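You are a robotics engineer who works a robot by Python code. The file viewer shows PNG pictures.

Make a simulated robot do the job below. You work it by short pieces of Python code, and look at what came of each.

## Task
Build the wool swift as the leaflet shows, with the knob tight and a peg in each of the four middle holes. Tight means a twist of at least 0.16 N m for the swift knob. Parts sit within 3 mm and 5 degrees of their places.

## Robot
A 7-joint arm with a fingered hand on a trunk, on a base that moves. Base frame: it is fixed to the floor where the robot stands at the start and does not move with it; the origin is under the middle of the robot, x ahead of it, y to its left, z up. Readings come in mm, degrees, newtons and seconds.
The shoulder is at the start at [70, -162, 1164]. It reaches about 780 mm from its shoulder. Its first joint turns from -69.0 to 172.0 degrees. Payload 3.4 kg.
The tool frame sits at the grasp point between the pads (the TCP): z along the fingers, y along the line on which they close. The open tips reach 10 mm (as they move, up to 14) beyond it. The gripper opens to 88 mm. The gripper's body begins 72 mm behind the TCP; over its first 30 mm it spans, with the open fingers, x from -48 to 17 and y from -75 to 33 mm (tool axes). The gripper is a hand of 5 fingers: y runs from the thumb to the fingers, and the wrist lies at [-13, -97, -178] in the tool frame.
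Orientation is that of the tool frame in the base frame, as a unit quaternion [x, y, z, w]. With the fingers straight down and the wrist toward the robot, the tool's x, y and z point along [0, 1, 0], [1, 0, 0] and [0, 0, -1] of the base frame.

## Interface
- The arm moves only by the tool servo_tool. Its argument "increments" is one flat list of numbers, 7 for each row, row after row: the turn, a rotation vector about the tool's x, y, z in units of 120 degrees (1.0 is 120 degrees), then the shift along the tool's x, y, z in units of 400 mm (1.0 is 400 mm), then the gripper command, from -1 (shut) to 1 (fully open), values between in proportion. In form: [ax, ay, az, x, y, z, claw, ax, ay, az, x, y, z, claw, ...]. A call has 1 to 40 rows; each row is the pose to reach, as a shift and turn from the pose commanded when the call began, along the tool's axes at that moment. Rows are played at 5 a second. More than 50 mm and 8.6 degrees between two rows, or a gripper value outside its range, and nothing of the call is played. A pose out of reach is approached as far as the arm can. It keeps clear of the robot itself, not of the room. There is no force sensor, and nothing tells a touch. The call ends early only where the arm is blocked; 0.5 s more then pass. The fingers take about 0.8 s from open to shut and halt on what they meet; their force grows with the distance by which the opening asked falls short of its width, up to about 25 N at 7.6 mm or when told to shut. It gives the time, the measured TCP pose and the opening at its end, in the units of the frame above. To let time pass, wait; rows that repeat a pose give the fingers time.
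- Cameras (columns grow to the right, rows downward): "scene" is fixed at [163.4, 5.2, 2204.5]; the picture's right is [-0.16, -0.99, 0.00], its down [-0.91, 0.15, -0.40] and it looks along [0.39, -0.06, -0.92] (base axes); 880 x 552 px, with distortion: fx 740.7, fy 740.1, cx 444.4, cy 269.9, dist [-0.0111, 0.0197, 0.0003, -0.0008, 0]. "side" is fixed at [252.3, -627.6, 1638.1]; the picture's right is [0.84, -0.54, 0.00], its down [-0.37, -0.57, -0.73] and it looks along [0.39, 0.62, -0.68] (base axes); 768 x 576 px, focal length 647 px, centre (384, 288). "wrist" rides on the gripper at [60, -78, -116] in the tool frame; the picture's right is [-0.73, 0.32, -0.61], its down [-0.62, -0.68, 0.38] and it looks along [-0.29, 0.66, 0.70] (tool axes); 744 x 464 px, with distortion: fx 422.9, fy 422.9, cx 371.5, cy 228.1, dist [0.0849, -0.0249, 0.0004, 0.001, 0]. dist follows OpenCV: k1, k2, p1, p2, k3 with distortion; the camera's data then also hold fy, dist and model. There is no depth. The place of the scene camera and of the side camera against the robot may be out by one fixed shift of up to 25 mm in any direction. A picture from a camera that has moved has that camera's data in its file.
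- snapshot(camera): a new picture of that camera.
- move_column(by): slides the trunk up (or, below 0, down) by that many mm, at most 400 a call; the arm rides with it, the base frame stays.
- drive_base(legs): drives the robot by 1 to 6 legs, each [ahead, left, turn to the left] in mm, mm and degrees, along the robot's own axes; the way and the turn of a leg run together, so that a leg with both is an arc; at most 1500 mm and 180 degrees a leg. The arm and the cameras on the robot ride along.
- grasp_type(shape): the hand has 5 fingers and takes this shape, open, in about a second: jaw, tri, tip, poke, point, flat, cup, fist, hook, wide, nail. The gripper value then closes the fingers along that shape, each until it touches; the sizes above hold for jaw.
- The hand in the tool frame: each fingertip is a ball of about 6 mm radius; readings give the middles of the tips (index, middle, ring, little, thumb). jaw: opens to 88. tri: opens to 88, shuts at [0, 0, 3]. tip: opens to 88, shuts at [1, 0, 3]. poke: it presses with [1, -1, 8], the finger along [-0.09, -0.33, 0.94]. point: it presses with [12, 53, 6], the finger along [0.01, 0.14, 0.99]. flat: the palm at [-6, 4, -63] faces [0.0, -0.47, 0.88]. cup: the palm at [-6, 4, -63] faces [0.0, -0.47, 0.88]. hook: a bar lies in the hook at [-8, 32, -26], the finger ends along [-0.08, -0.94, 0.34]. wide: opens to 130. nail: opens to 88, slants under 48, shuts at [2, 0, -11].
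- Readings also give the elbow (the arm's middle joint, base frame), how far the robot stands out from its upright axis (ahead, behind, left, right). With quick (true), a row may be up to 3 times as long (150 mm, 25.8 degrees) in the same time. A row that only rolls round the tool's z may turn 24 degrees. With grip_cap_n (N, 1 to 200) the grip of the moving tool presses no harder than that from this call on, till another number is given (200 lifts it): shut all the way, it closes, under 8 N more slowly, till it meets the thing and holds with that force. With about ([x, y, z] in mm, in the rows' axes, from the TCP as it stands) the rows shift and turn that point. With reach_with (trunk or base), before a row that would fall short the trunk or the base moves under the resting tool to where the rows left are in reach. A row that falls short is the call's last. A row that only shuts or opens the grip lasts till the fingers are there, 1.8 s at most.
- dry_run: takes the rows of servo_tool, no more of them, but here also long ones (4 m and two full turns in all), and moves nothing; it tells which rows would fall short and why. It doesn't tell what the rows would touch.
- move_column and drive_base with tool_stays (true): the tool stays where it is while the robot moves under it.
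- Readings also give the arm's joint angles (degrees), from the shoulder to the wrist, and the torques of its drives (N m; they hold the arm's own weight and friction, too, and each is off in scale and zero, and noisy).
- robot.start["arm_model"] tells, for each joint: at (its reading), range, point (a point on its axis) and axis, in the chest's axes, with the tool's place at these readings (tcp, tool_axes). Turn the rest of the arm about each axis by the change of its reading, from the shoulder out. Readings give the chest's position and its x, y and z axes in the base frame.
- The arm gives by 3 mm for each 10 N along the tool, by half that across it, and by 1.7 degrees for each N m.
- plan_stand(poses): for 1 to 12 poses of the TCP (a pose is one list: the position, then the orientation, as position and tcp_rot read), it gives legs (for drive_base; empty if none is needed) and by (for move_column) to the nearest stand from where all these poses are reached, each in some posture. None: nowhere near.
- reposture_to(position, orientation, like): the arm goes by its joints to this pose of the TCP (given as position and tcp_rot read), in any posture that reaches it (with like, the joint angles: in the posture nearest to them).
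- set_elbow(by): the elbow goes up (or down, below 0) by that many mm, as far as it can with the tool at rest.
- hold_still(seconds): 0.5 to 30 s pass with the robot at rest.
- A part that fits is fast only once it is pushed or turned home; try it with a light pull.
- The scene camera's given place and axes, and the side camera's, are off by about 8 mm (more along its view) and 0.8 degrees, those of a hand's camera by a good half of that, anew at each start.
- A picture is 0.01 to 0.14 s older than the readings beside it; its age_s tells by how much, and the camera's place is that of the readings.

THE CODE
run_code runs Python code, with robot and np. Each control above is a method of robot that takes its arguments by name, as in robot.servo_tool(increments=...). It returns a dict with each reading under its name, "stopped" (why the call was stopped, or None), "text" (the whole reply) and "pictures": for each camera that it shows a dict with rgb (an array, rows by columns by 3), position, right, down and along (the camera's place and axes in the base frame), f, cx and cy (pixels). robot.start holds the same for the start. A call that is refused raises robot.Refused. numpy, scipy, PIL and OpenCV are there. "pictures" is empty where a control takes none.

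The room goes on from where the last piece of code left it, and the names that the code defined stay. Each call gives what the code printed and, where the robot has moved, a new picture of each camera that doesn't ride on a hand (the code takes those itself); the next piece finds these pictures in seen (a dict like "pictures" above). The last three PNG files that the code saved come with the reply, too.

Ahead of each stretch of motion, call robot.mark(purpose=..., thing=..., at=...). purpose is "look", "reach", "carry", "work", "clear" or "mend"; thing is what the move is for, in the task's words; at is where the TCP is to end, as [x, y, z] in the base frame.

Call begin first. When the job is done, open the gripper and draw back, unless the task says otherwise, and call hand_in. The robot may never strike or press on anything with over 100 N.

Request:
begin()

```text
The code runs in /workdir/runs/start0.
time_s: 0.0
position: [250.3, 109.0, 1110.9]
tcp_rot: [0.707, 0.708, 0.001, -0.001]
gripper_width: 87.5
shape: jaw
fingertips: [[5.0, 49.5, 2.2], [-9.0, 50.3, 2.6], [-23.2, 49.0, 0.6], [-35.8, 48.0, -15.9], [0.0, -49.7, 1.6]]
joint angles: [142.7, -3.6, -88.0, 129.4, -77.2, 80.8, -47.7]
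joint torques: [5.88, 4.29, 2.69, -2.83, -0.35, 0.36, 0.0]
elbow: [254.6, -111.6, 1406.5]
trunk travel left (down, up): [-650.0, 290.0]
robot x, y, heading: [0.3, -0.7, -0.1]
stands out: [328.0, 261.0, 261.0, 261.0]
chest position: [0.8, -0.8, 1163.8]
chest axes: [[1.0, 0.0, -0.0001], [0.0, 1.0, 0.0002], [0.0001, -0.0002, 1.0]]
at 0 s; pictures: scene, side
```

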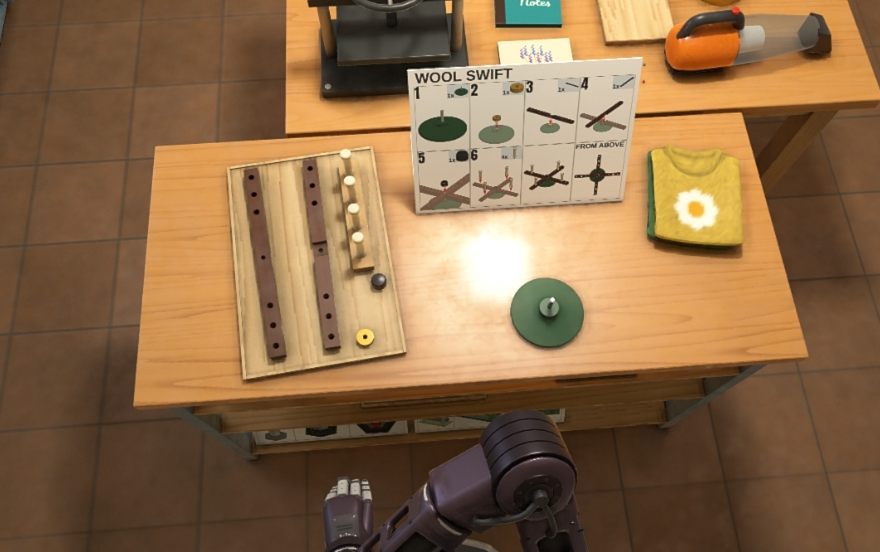

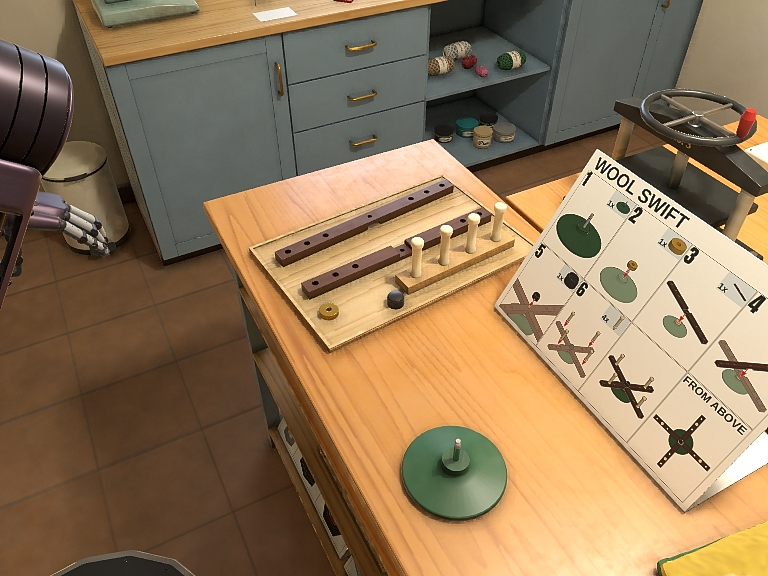

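```python
from PIL import Image
import cv2, os
print(robot.start.keys())
for k,v in robot.start.items():
    if k not in('pictures','text'): print(k,v)
P0=robot.start['pictures']
for c,p in P0.items():
    print(c,{k:v for k,v in p.items() if k!='rgb'})
def crop(rgb,box,s,name):
    x0,y0,x1,y1=box
    im=cv2.resize(rgb[y0:y1,x0:x1],None,fx=s,fy=s,interpolation=cv2.INTER_CUBIC)
    Image.fromarray(im).save(name)
crop(P0['scene']['rgb'],(400,50,650,220),5,'a.png')
crop(P0['side']['rgb'],(490,140,768,520),4,'b.png')
crop(P0['scene']['rgb'],(215,135,425,390),5,'c.png')
```

```text
dict_keys(['stopped', 'text', 'time_s', 'position', 'tcp_rot', 'gripper_width', 'shape', 'fingertips', 'joint angles', 'joint torques', 'elbow', 'trunk travel left (down, up)', 'robot x, y, heading', 'stands out', 'chest position', 'chest axes', 'pictures', 'arm_model'])
stopped None
time_s 0.0
position [250.3, 109.0, 1110.9]
tcp_rot [0.707, 0.708, 0.001, -0.001]
gripper_width 87.5
shape jaw
fingertips [[5.0, 49.5, 2.2], [-9.0, 50.3, 2.6], [-23.2, 49.0, 0.6], [-35.8, 48.0, -15.9], [0.0, -49.7, 1.6]]
joint angles [142.7, -3.6, -88.0, 129.4, -77.2, 80.8, -47.7]
joint torques [5.88, 4.29, 2.69, -2.83, -0.35, 0.36, 0.0]
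elbow [254.6, -111.6, 1406.5]
trunk travel left (down, up) [-650.0, 290.0]
robot x, y, heading [0.3, -0.7, -0.1]
stands out [328.0, 261.0, 261.0, 261.0]
chest position [0.8, -0.8, 1163.8]
chest axes [[1.0, 0.0, -0.0001], [0.0, 1.0, 0.0002], [0.0001, -0.0002, 1.0]]
arm_model {'at': [142.68, -3.65, -88.03, 129.4, -77.25, 80.78, -47.72], 'range': [[-66.0, 170.0], [-23.0, 147.0], [-147.0, 147.0], [2.0, 144.0], [-164.0, 164.0], [-81.0, 81.0], [-172.0, 172.0]], 'point': [[69.9, -94.8, -1.1], [69.9, -161.4, -1.1], [126.0, -155.5, 72.5], [254.9, -113.2, 243.3], [230.7, -32.8, 216.2], [153.5, 96.9, 122.7], [186.6, 96.9, 78.8]], 'axis': [[0.0, -1.0, 0.0002], [0.7953, -0.0001, -0.6062], [0.605, 0.0638, 0.7937], [-0.7935, -0.0342, 0.6076], [-0.4349, 0.7302, -0.5269], [-0.5904, -0.673, -0.4455], [0.6015, 0.0012, -0.7989]], 'slides': [False, False, False, False, False, False, False], 'tcp': [250.3, 109.7, -55.2], 'tool_axes': [[-0.001, 1.0, 0.0008], [1.0, 0.001, -0.0004], [-0.0004, 0.0008, -1.0]]}
scene {'position': array([ 163.4,    5.2, 2204.5]), 'right': array([-0.1588, -0.9873,  0.    ]), 'down': array([-0.9064,  0.1458, -0.3964]), 'along': array([ 0.3914, -0.063 , -0.9181]), 'f': 740.7, 'cx': 444.4, 'cy': 269.9, 'fy': 740.1, 'dist': array([-0.0111,  0.0197,  0.0003, -0.0008,  0.    ]), 'model': 'radial', 'age_s': 0.042}
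wrist {'position': array([ 171.6,  168.7, 1227.6]), 'right': array([ 0.323 , -0.7275,  0.6052]), 'down': array([-0.6804, -0.6231, -0.3857]), 'along': array([ 0.6578, -0.2872, -0.6963]), 'f': 422.9, 'cx': 371.5, 'cy': 228.1, 'fy': 422.9, 'dist': array([ 0.0849, -0.0249,  0.0004,  0.001 ,  0.    ]), 'model': 'radial', 'age_s': 0.056}
side {'position': array([ 252.3, -627.6, 1638.1]), 'right': array([ 0.8429, -0.538 ,  0.    ]), 'down': array([-0.3656, -0.5727, -0.7337]), 'along': array([ 0.3948,  0.6185, -0.6795]), 'f': 646.8, 'cx': 384.0, 'cy': 288.0, 'age_s': 0.041}
at 0 s; pictures: a.png, b.png, c.png
```

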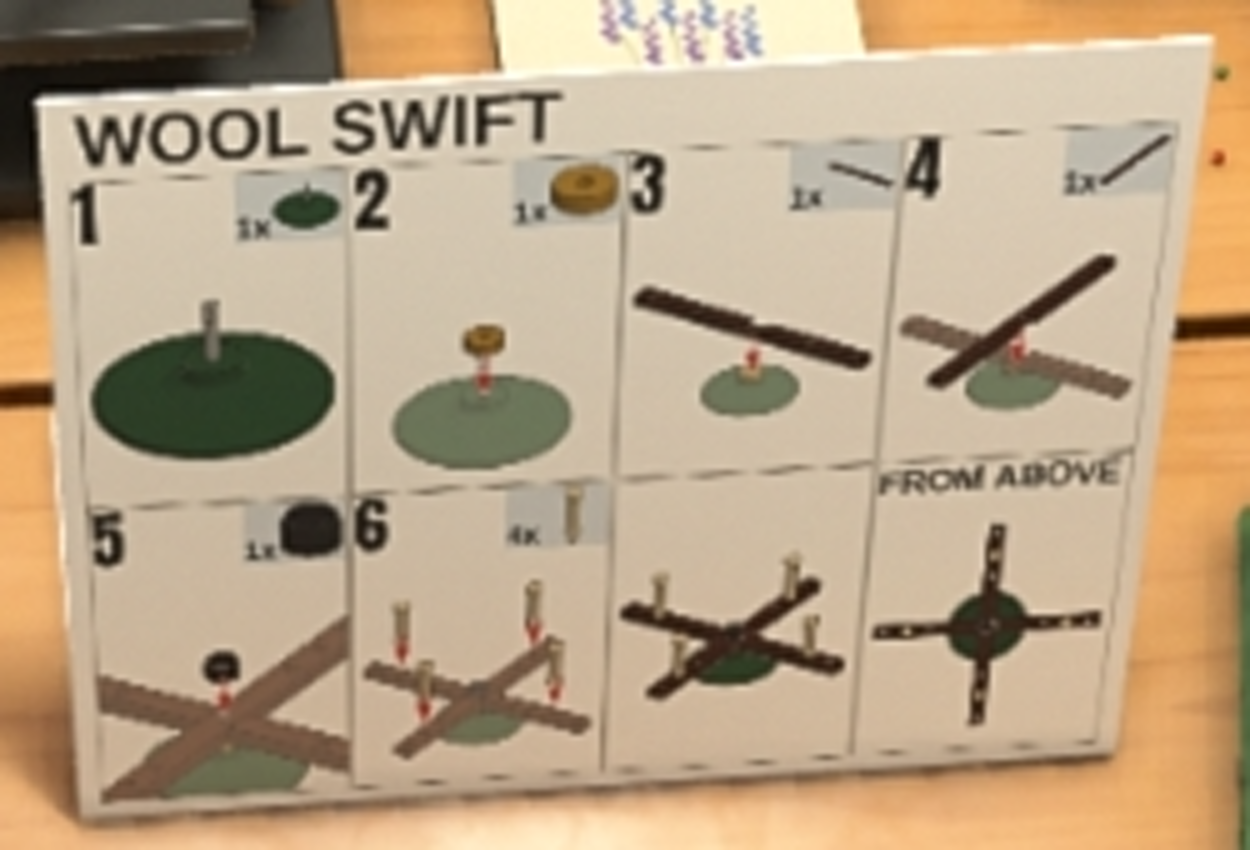

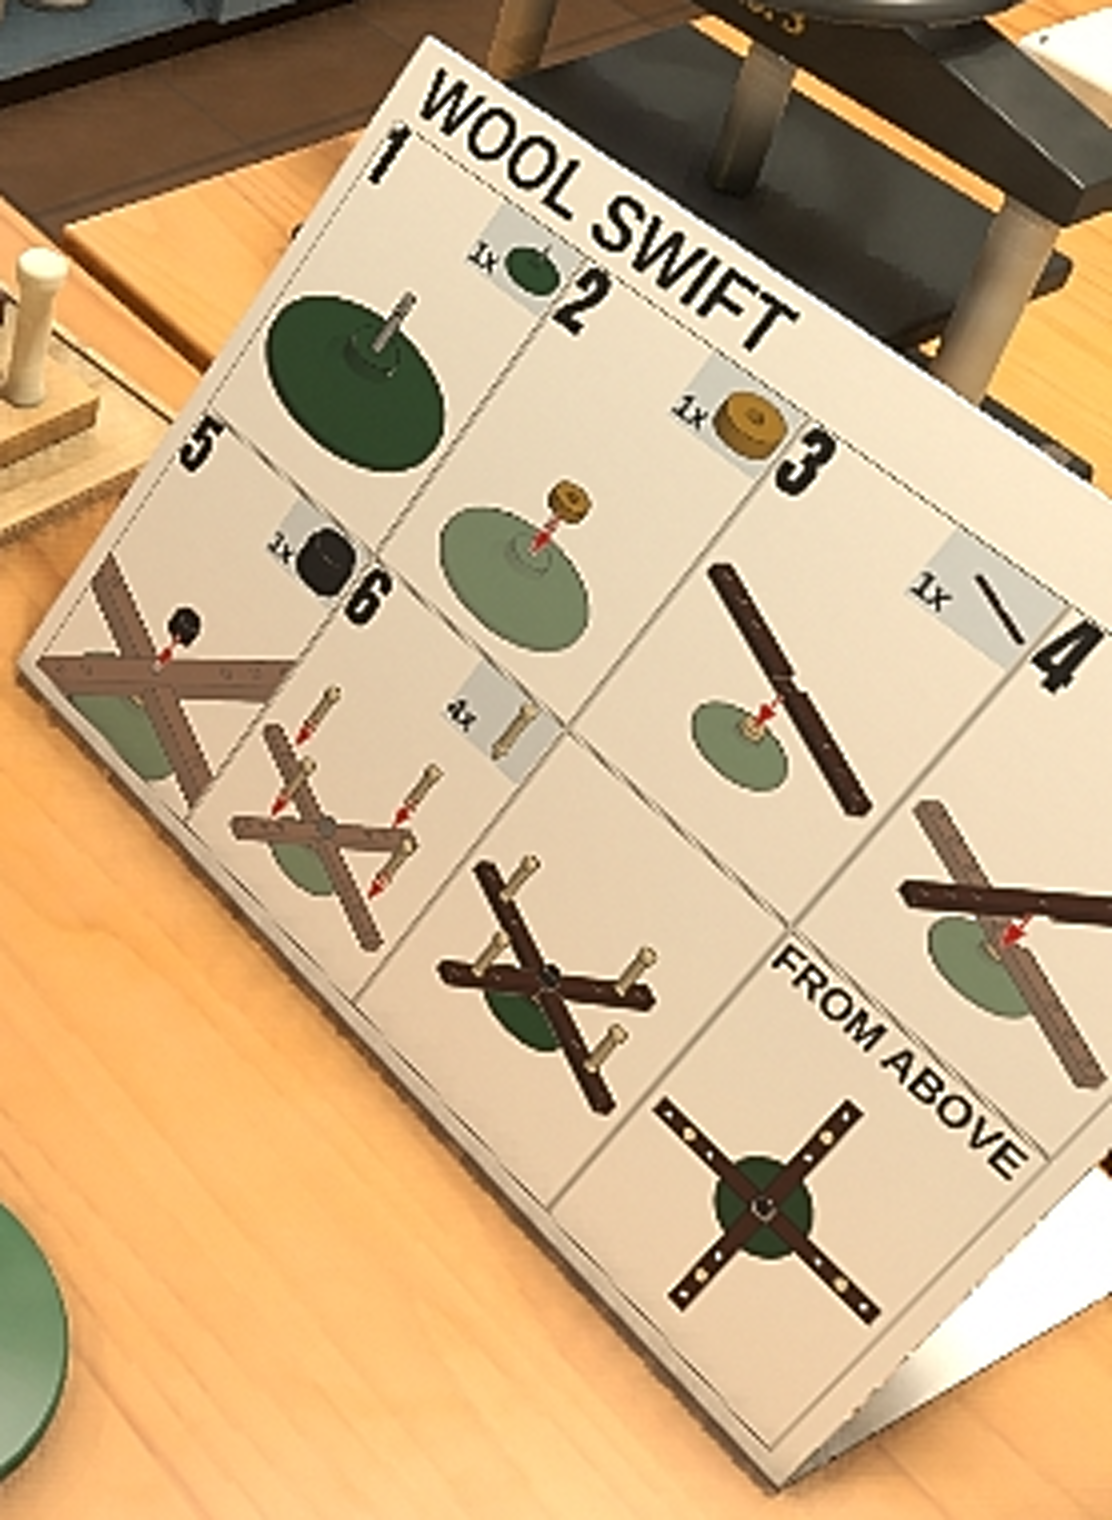

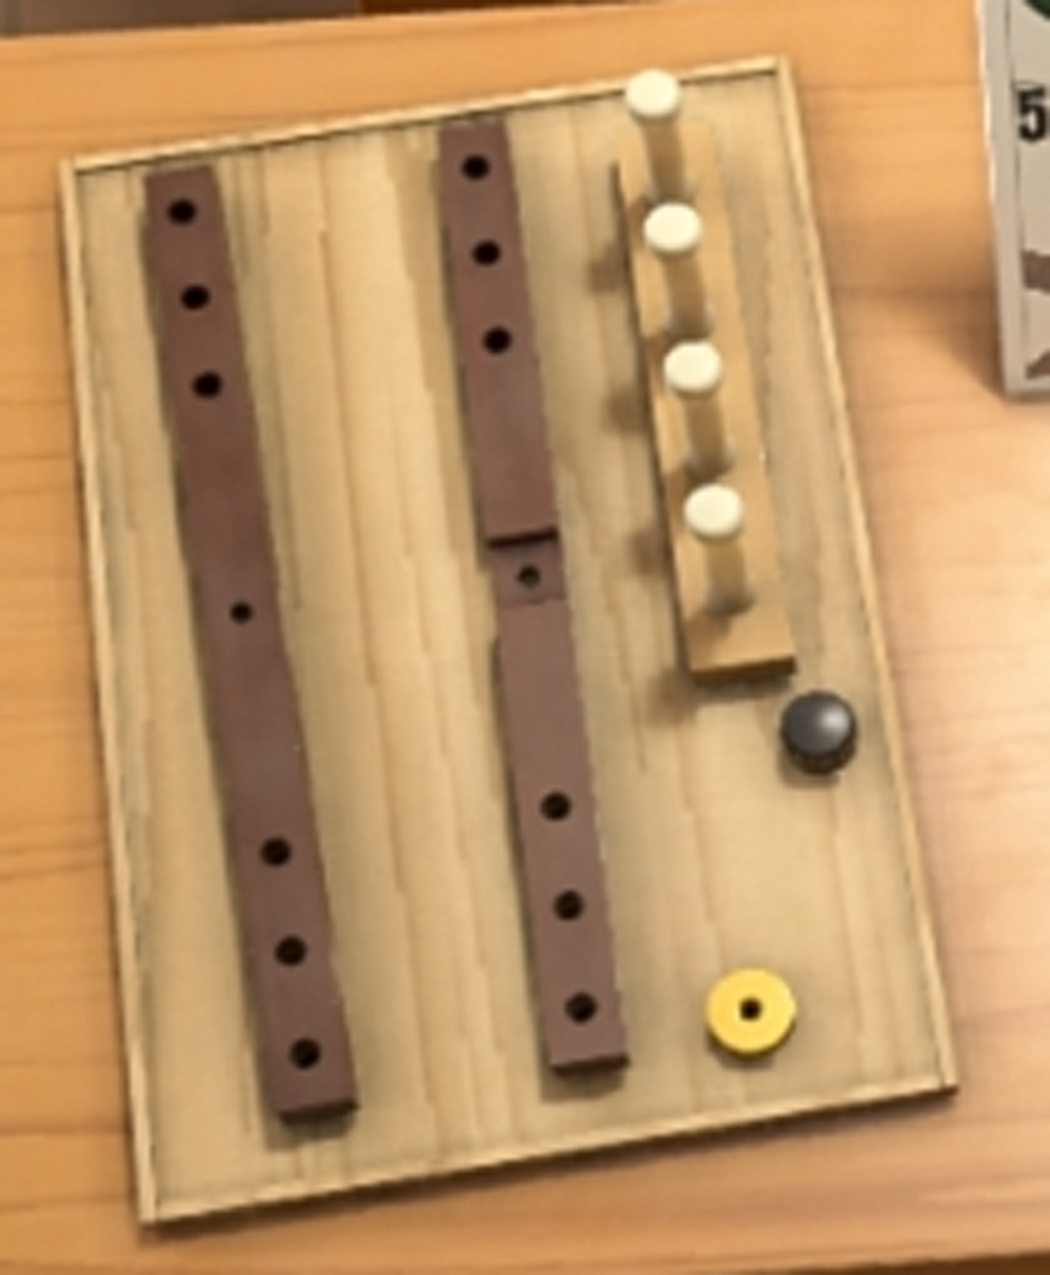

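```python
crop(P0['side']['rgb'],(240,165,540,360),5,'a.png')
crop(P0['side']['rgb'],(390,410,520,530),8,'b.png')
Image.fromarray(P0['wrist']['rgb']).resize((1488,928)).save('c.png')
```

```text
at 0 s; pictures: a.png, b.png, c.png
```

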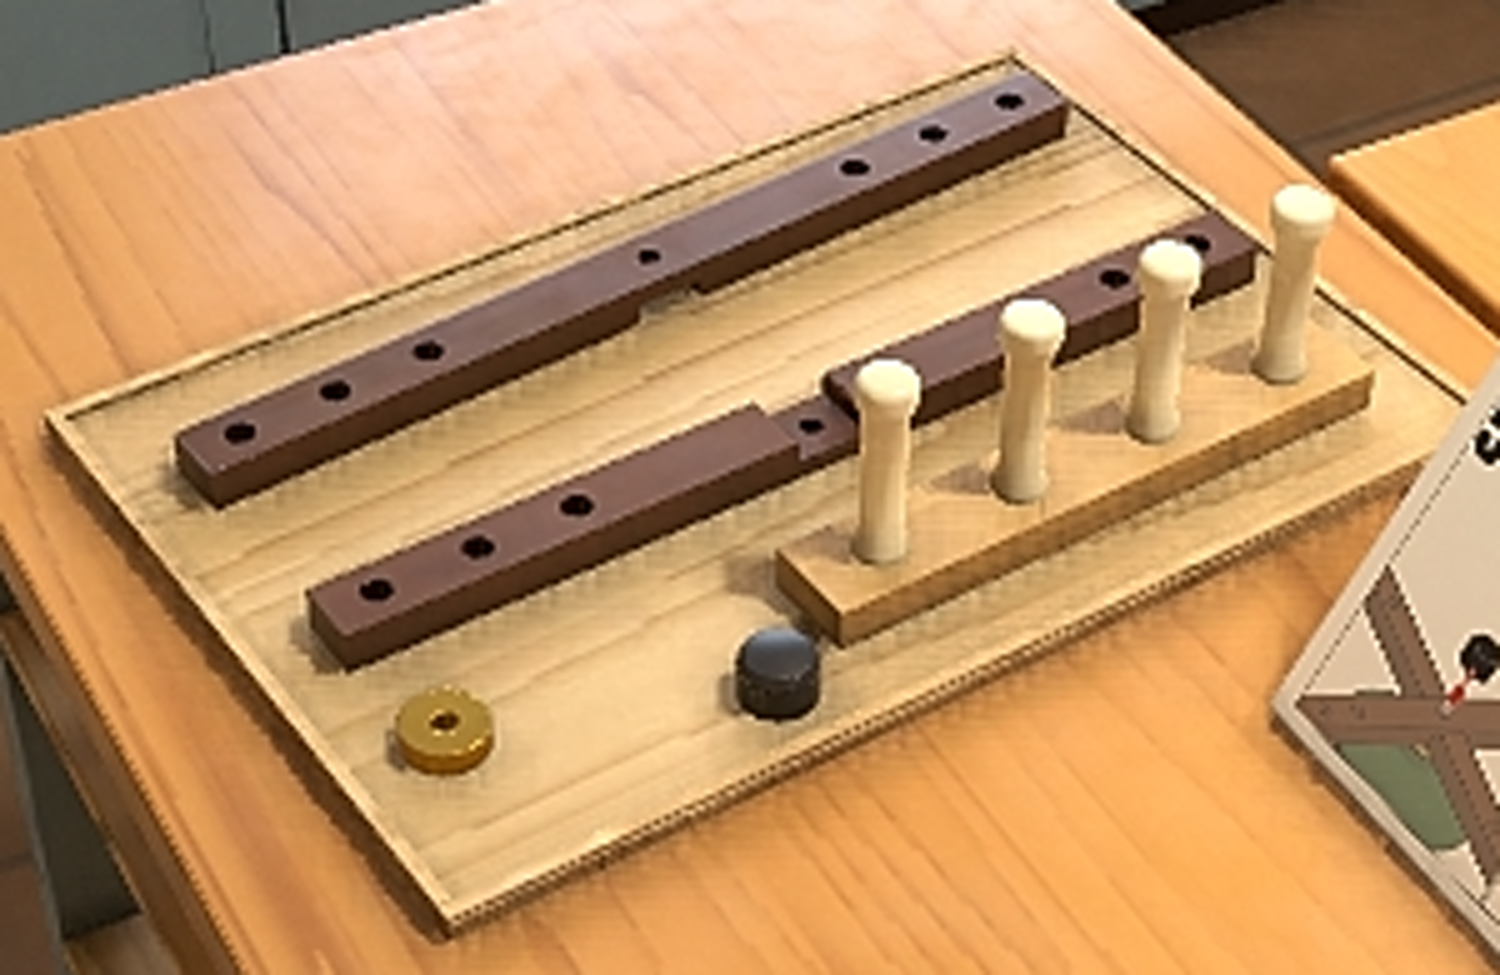

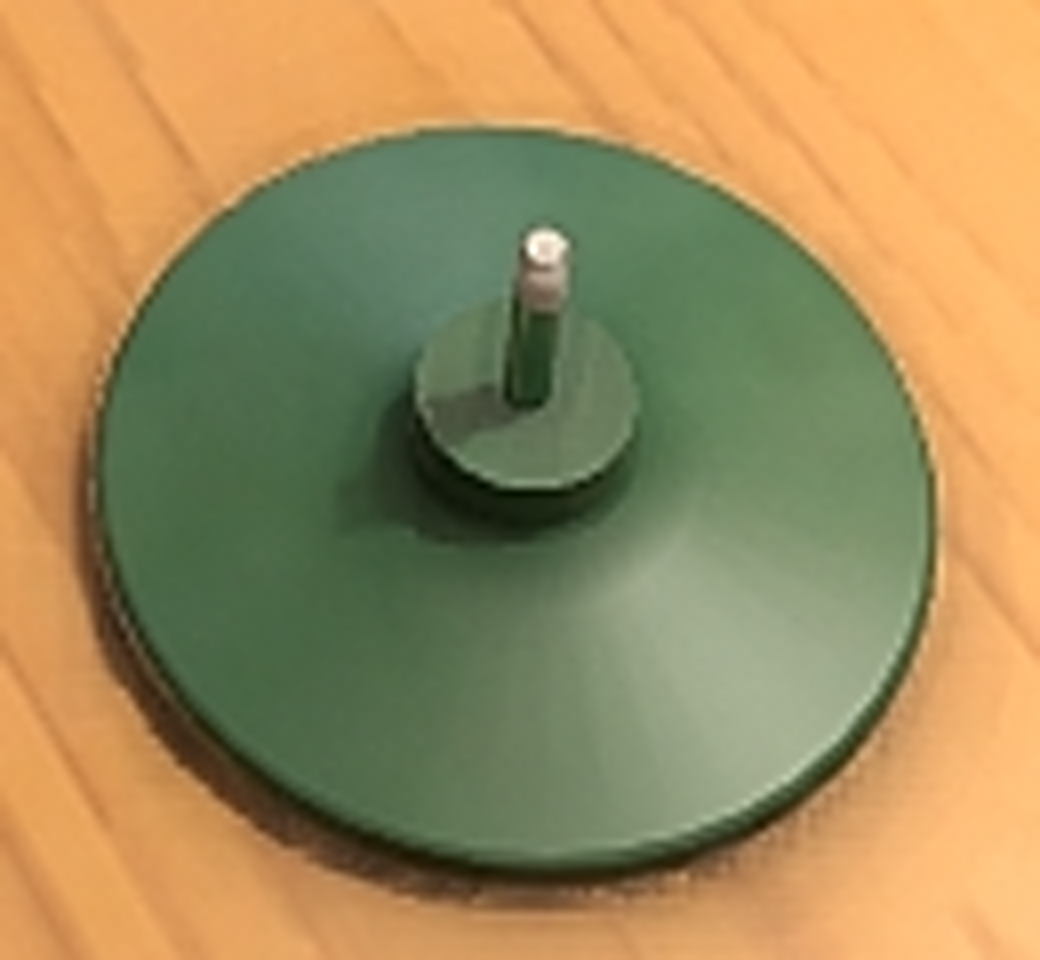

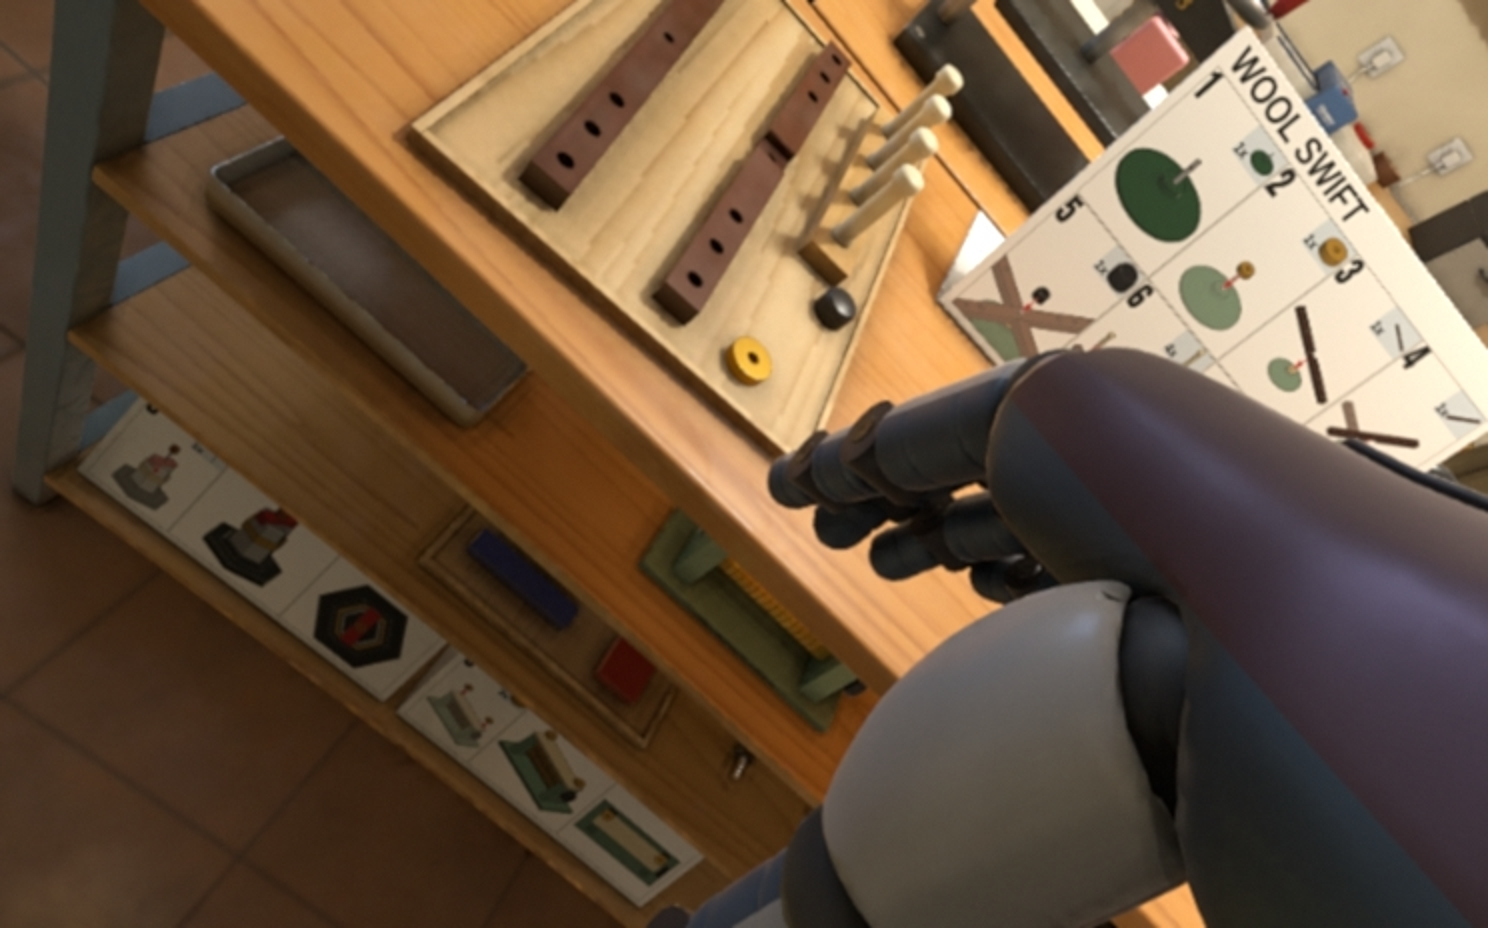

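```python
from scipy.spatial.transform import Rotation as Rot
from scipy.optimize import least_squares
np.set_printoptions(precision=2,suppress=True,linewidth=160)
def camR(p): 
    M=np.array([p['right'],p['down'],p['along']]).T
    U,_,V=np.linalg.svd(M); return U@V
def Kd(p):
    K=np.array([[p['f'],0,p['cx']],[0,p.get('fy',p['f']),p['cy']],[0,0,1.]])
    d=np.array(p.get('dist',np.zeros(5)),float)
    return K,d
def proj(p,X,pose=None):
    C,R=pose if pose is not None else (p['position'],camR(p))
    X=np.atleast_2d(X); Y=(X-C)@R
    x=Y[:,0]/Y[:,2]; y=Y[:,1]/Y[:,2]
    K,d=Kd(p); r2=x*x+y*y; k=1+d[0]*r2+d[1]*r2*r2+d[4]*r2**3
    xd=x*k+2*d[2]*x*y+d[3]*(r2+2*x*x); yd=y*k+d[2]*(r2+2*y*y)+2*d[3]*x*y
    return np.c_[K[0,0]*xd+K[0,2],K[1,1]*yd+K[1,2]]
def ray(p,uv,pose=None):
    C,R=pose if pose is not None else (p['position'],camR(p))
    K,d=Kd(p)
    n=cv2.undistortPointsIter(np.array(uv,float).reshape(-1,1,2),K,d,None,None,(3,50,1e-9)).reshape(-1,2)
    v=np.c_[n,np.ones(len(n))]@R.T
    return C,v/np.linalg.norm(v,axis=1)[:,None]
def onz(p,uv,z,pose=None):
    C,v=ray(p,uv,pose); t=(z-C[2])/v[:,2]; return (C+v*t[:,None]).squeeze()
def tri(rays):
    A=np.zeros((3,3));b=np.zeros(3)
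    for C,v in rays:
        v=v.reshape(3);M=np.eye(3)-np.outer(v,v);A+=M;b+=M@C
    X=np.linalg.solve(A,b)
    return X,[np.linalg.norm(np.cross(X-C,v.reshape(3))) for C,v in rays]
def un(pt,o,s): return [o[0]+(pt[0]+.5)/s-.5,o[1]+(pt[1]+.5)/s-.5]
sc={'B1':(182,211),'B2':(195,296),'B3':(207,384),'B0':(241,611),'B4':(276,851),'B5':(290,950),'B6':(305,1053),
'A1':(476,166),'A2':(486,252),'A3':(497,340),'A0':(529,575),'A4':(555,805),'A5':(568,904),'A6':(581,1007),'W':(750,1009),
'P1':(653,94),'P2':(672,227),'P3':(692,366),'P4':(713,510)}
sd={'B1':(1010,101),'B2':(932,133),'B3':(854,167),'B0':(649,257),'B4':(428,350),'B5':(335,390),'B6':(240,432),
'A1':(1195,243),'A2':(1114,278),'A0':(811,426),'A4':(577,505),'A5':(478,547),'A6':(375,589),'W':(444,720),
'P1':(1302,205),'P2':(1169,261),'P3':(1031,320),'P4':(888,382)}
wr={'B0':(669,38),'B4':(617,100),'B5':(593,128),'B6':(566,160),'A1':(835,59),'A2':(824,77),'A3':(814,97),'A0':(775,157),'A4':(736,215),'A5':(716,246),'A6':(695,279),'W':(753,357),
'P1':(950,76),'P2':(938,107),'P3':(926,141),'P4':(910,178)}
sc={k:un(v,(215,135),5) for k,v in sc.items()};sd={k:un(v,(240,165),5) for k,v in sd.items()};wr={k:un(v,(0,0),2) for k,v in wr.items()}
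sd['S']=un((545,246),(390,410),8)
for k in sc:
    if k in sd:
        X,e=tri([ray(P0['scene'],sc[k]),ray(P0['side'],sd[k])]); s=f"{k} {X} {np.round(e,1)}"
        if k in wr:
            X,e=tri([ray(P0['scene'],sc[k]),ray(P0['side'],sd[k]),ray(P0['wrist'],wr[k])]); s+=f"  3: {X} {np.round(e,1)}"
        print(s)
crop(P0['scene']['rgb'],(500,265,595,360),10,'a.png')
crop(P0['wrist']['rgb'],(250,0,500,210),6,'b.png')
```

```text
B1 [988.63 278.39 871.53] [12.8 12.8]
B2 [946.08 274.98 873.1 ] [13.2 13.2]
B3 [904.79 272.4  872.85] [13.2 13.2]
B0 [801.02 264.67 873.13] [13.5 13.5]  3: [790.03 242.93 881.27] [25.7 13.5 27.3]
B4 [696.8  256.87 875.26] [13.5 13.5]  3: [687.41 236.56 882.31] [25.3 12.7 26.3]
B5 [655.55 254.05 875.51] [13.7 13.7]  3: [646.58 234.08 882.8 ] [25.3 12.5 25.6]
B6 [614.17 251.1  875.26] [13.6 13.6]  3: [605.56 231.46 882.7 ] [25.1 11.9 25.1]
A1 [991.34 156.86 871.08] [12.6 12.6]  3: [973.85 134.17 882.05] [27.2 12.6 29.8]
A2 [949.96 156.25 870.65] [12.6 12.6]  3: [932.73 133.42 882.35] [27.3 12.2 29.5]
A0 [804.06 152.73 862.24] [13.3 13.3]  3: [787.78 129.33 877.51] [28.  11.2 27.8]
A4 [699.78 150.23 872.93] [13.4 13.4]  3: [686.58 129.34 884.88] [27.  10.4 26.5]
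A5 [658.09 148.93 873.57] [13.7 13.7]  3: [645.55 128.61 885.04] [27.1 10.2 26.2]
A6 [615.86 147.71 874.83] [13.7 13.7]  3: [603.87 127.84 886.39] [26.9  9.7 25.6]
W [608.49  85.72 865.29] [13.5 13.5]  3: [594.7   66.37 879.6 ] [27.6  8.  25.6]
P1 [966.39  76.46 947.04] [11.6 11.6]  3: [948.65  55.44 956.91] [26.5 11.4 29.1]
P2 [904.07  75.42 947.42] [12.2 12.2]  3: [887.03  54.42 957.39] [27.  11.3 29. ]
P3 [841.71  74.21 947.46] [12.3 12.3]  3: [824.96  52.99 958.58] [27.4 10.6 28.6]
P4 [779.64  72.85 947.23] [12.3 12.3]  3: [764.1   52.38 958.36] [26.9  9.9 27.5]
at 0 s; pictures: a.png, b.png
```

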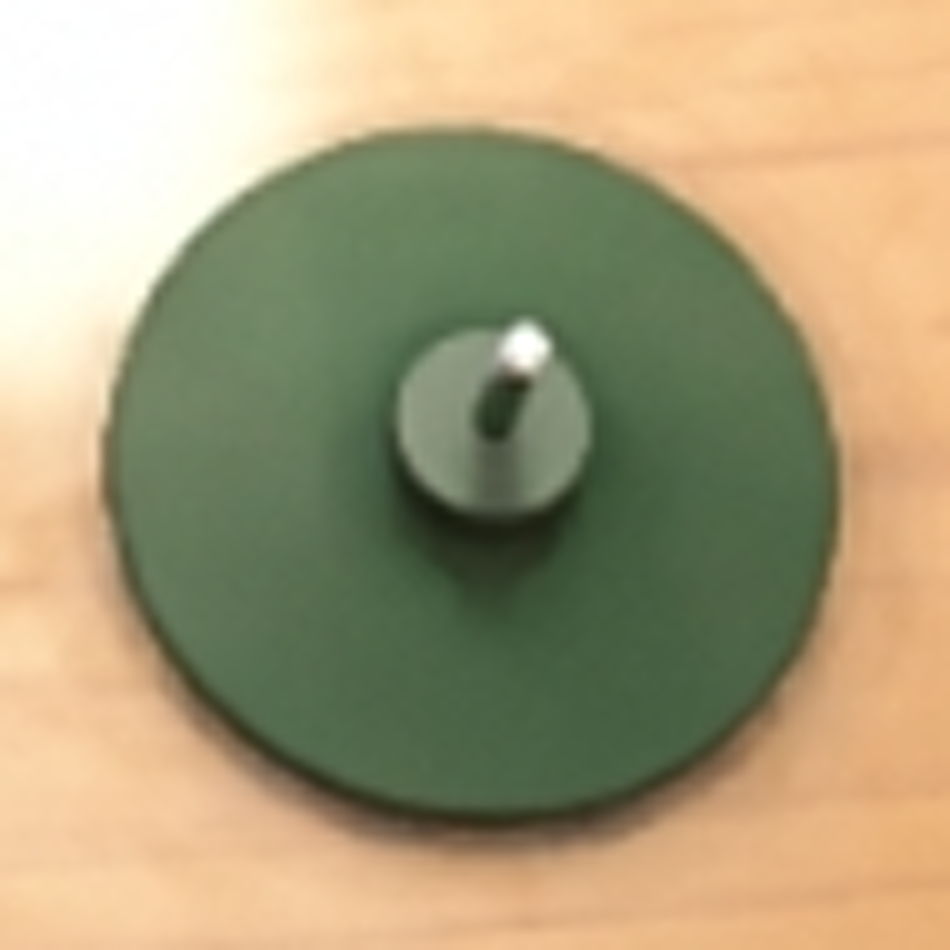

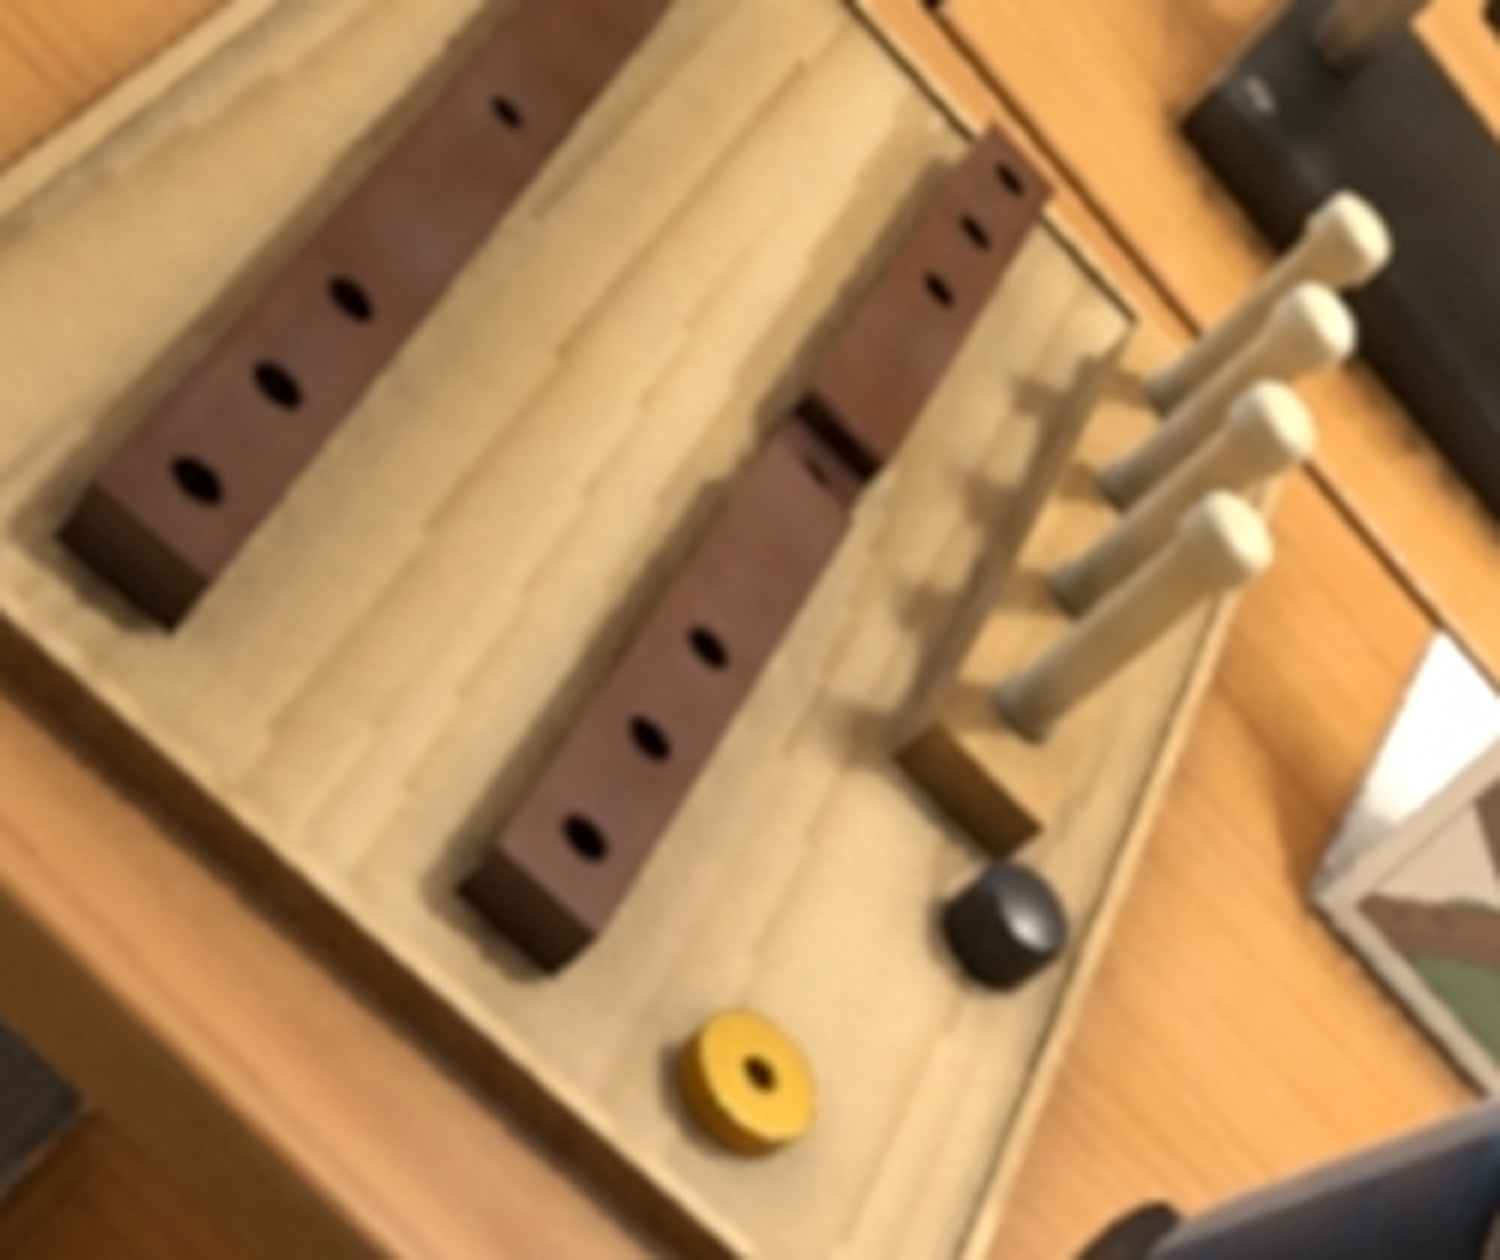

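```python
def gridcrop(rgb,box,s,name=None,step=10,pts=None,gamma=None):
    x0,y0,x1,y1=[int(v) for v in box]
    H,W=rgb.shape[:2]; x0=max(x0,0);y0=max(y0,0);x1=min(x1,W);y1=min(y1,H)
    im=cv2.resize(np.ascontiguousarray(rgb[y0:y1,x0:x1]),None,fx=s,fy=s,interpolation=cv2.INTER_CUBIC)
    if gamma: im=(255*(im/255.)**gamma).astype(np.uint8)
    if step:
        for x in range((x0//step+1)*step,x1,step):
            u=int((x-x0+.5)*s-.5); cv2.line(im,(u,0),(u,8),(0,255,255),1); cv2.putText(im,str(x),(u-12,20),0,.4,(0,255,255),1)
        for y in range((y0//step+1)*step,y1,step):
            v=int((y-y0+.5)*s-.5); cv2.line(im,(0,v),(8,v),(0,255,255),1); cv2.putText(im,str(y),(10,v+4),0,.4,(0,255,255),1)
    if pts is not None:
        for q in np.atleast_2d(pts):
            if np.all(np.isfinite(q)) and np.abs(q).max()<5000:
                cv2.circle(im,(int(round(((q[0]-x0+.5)*s-.5)*16)),int(round(((q[1]-y0+.5)*s-.5)*16))),24,(0,255,0) ,-1,cv2.LINE_AA,4)
    if name: Image.fromarray(im).save(name)
    return im
def tile(ims,name,cols=None):
    cols=cols or len(ims); h=max(i.shape[0] for i in ims); w=max(i.shape[1] for i in ims)
    rows=(len(ims)+cols-1)//cols; o=np.zeros((rows*h,cols*w,3),np.uint8)
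    for k,i in enumerate(ims): o[(k//cols)*h:(k//cols)*h+i.shape[0],(k%cols)*w:(k%cols)*w+i.shape[1]]=i
    Image.fromarray(o).save(name)
def pose_of(r): return np.array(r['position'],float),Rot.from_quat(r['tcp_rot']).as_matrix()
p_,R_=pose_of(robot.start); tips=np.array(robot.start['fingertips'])@R_.T+p_
tile([gridcrop(P0['scene']['rgb'],(310,460,400,552),8,pts=proj(P0['scene'],tips)),gridcrop(P0['side']['rgb'],(40,180,130,272),8,pts=proj(P0['side'],tips))],'a.png')
gridcrop(P0['wrist']['rgb'],(350,170,560,330),6,'b.png',pts=proj(P0['wrist'],tips),gamma=.6)
for c in ['scene','side','wrist']: print(proj(P0[c],tips))
print(R_.T@(P0['wrist']['position']-p_), (R_.T@camR(P0['wrist'])).T.round(4).tolist())
```

```text
[[353.48 499.46]
 [363.24 497.28]
 [373.14 496.4 ]
 [381.15 494.28]
 [365.19 573.11]]
[[106.62 246.5 ]
 [110.34 252.36]
 [111.98 257.57]
 [110.21 253.2 ]
 [ 25.87 275.84]]
[[392.79 211.14]
 [415.22 230.37]
 [439.73 250.42]
 [487.6  256.74]
 [303.17 458.66]]
[  60.14  -78.62 -116.53] [[-0.7263, 0.322, -0.6073], [-0.6232, -0.6813, 0.384], [-0.2901, 0.6574, 0.6955]]
at 0 s; pictures: a.png, b.png
```

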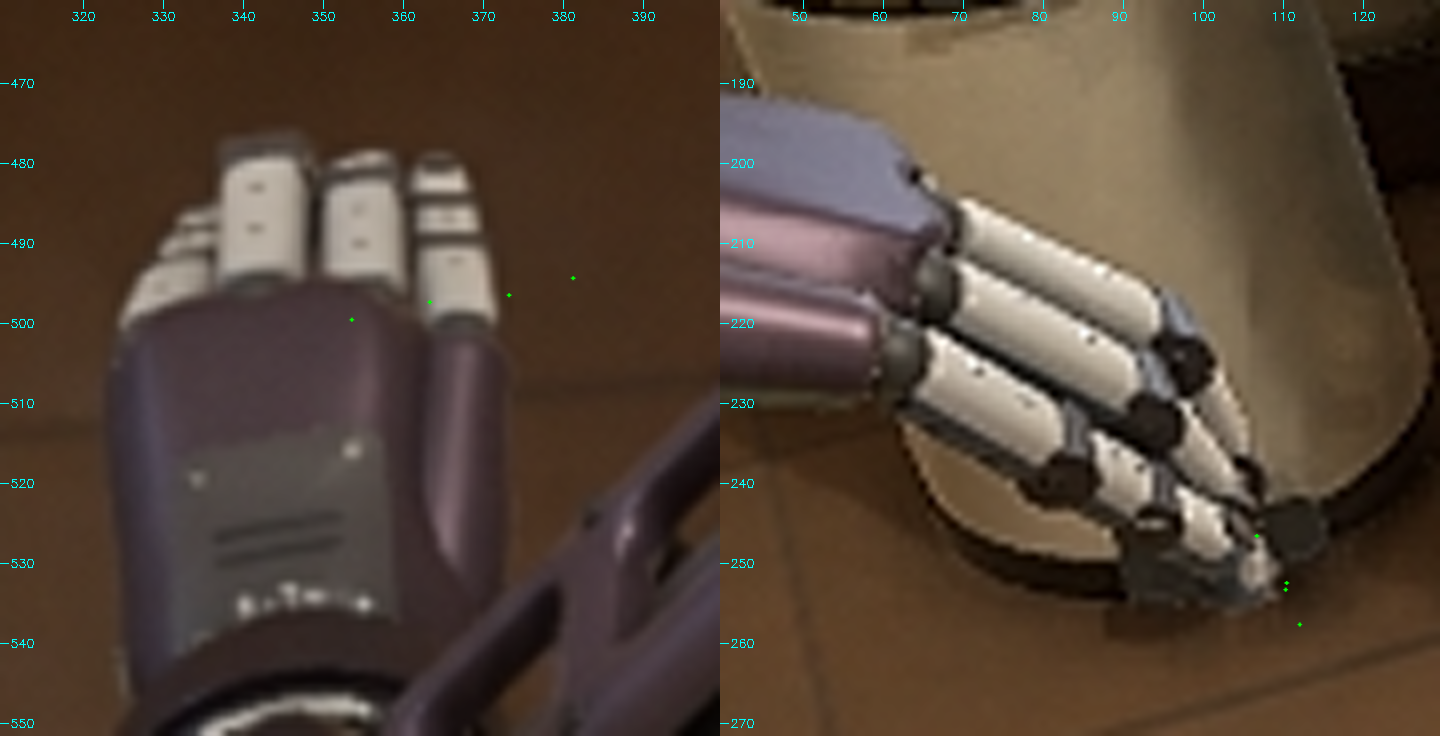

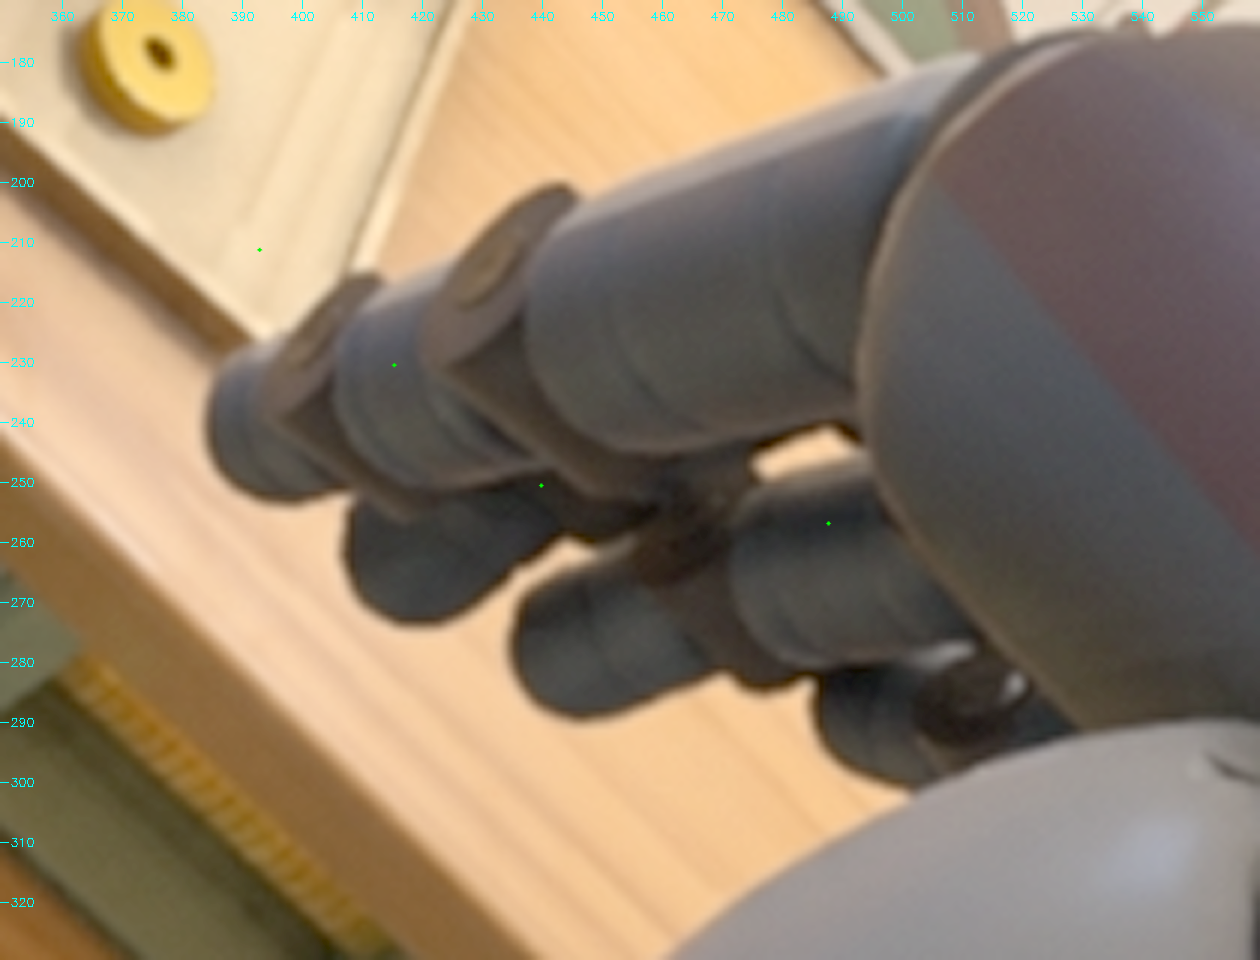

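```python
S,D,Wp=P0['scene']['rgb'],P0['side']['rgb'],P0['wrist']['rgb']
def win(rgb,c,r=12,s=12,**k): return gridcrop(rgb,(c[0]-r,c[1]-r,c[0]+r,c[1]+r),s,step=5,**k)
L=[(S,(134,405)),(S,(156,147)),(S,(407,70)),(S,(416,213)),(S,(622,200)),(S,(243,379)),(S,(406,352)),(S,(227,167)),
(D,(204,203)),(D,(433,140)),(D,(597,149)),(D,(494,306)),(D,(684,511)),(D,(249,248)),(D,(330,348)),(D,(442,175))]
tile([win(a,b) for a,b in L],'a.png',4)
L=[(Wp,(623,14)),(Wp,(468,149)),(Wp,(206,62)),(Wp,(394,227))]
tile([win(a,b) for a,b in L],'b.png',4)
```

```text
at 0 s; pictures: a.png, b.png
```

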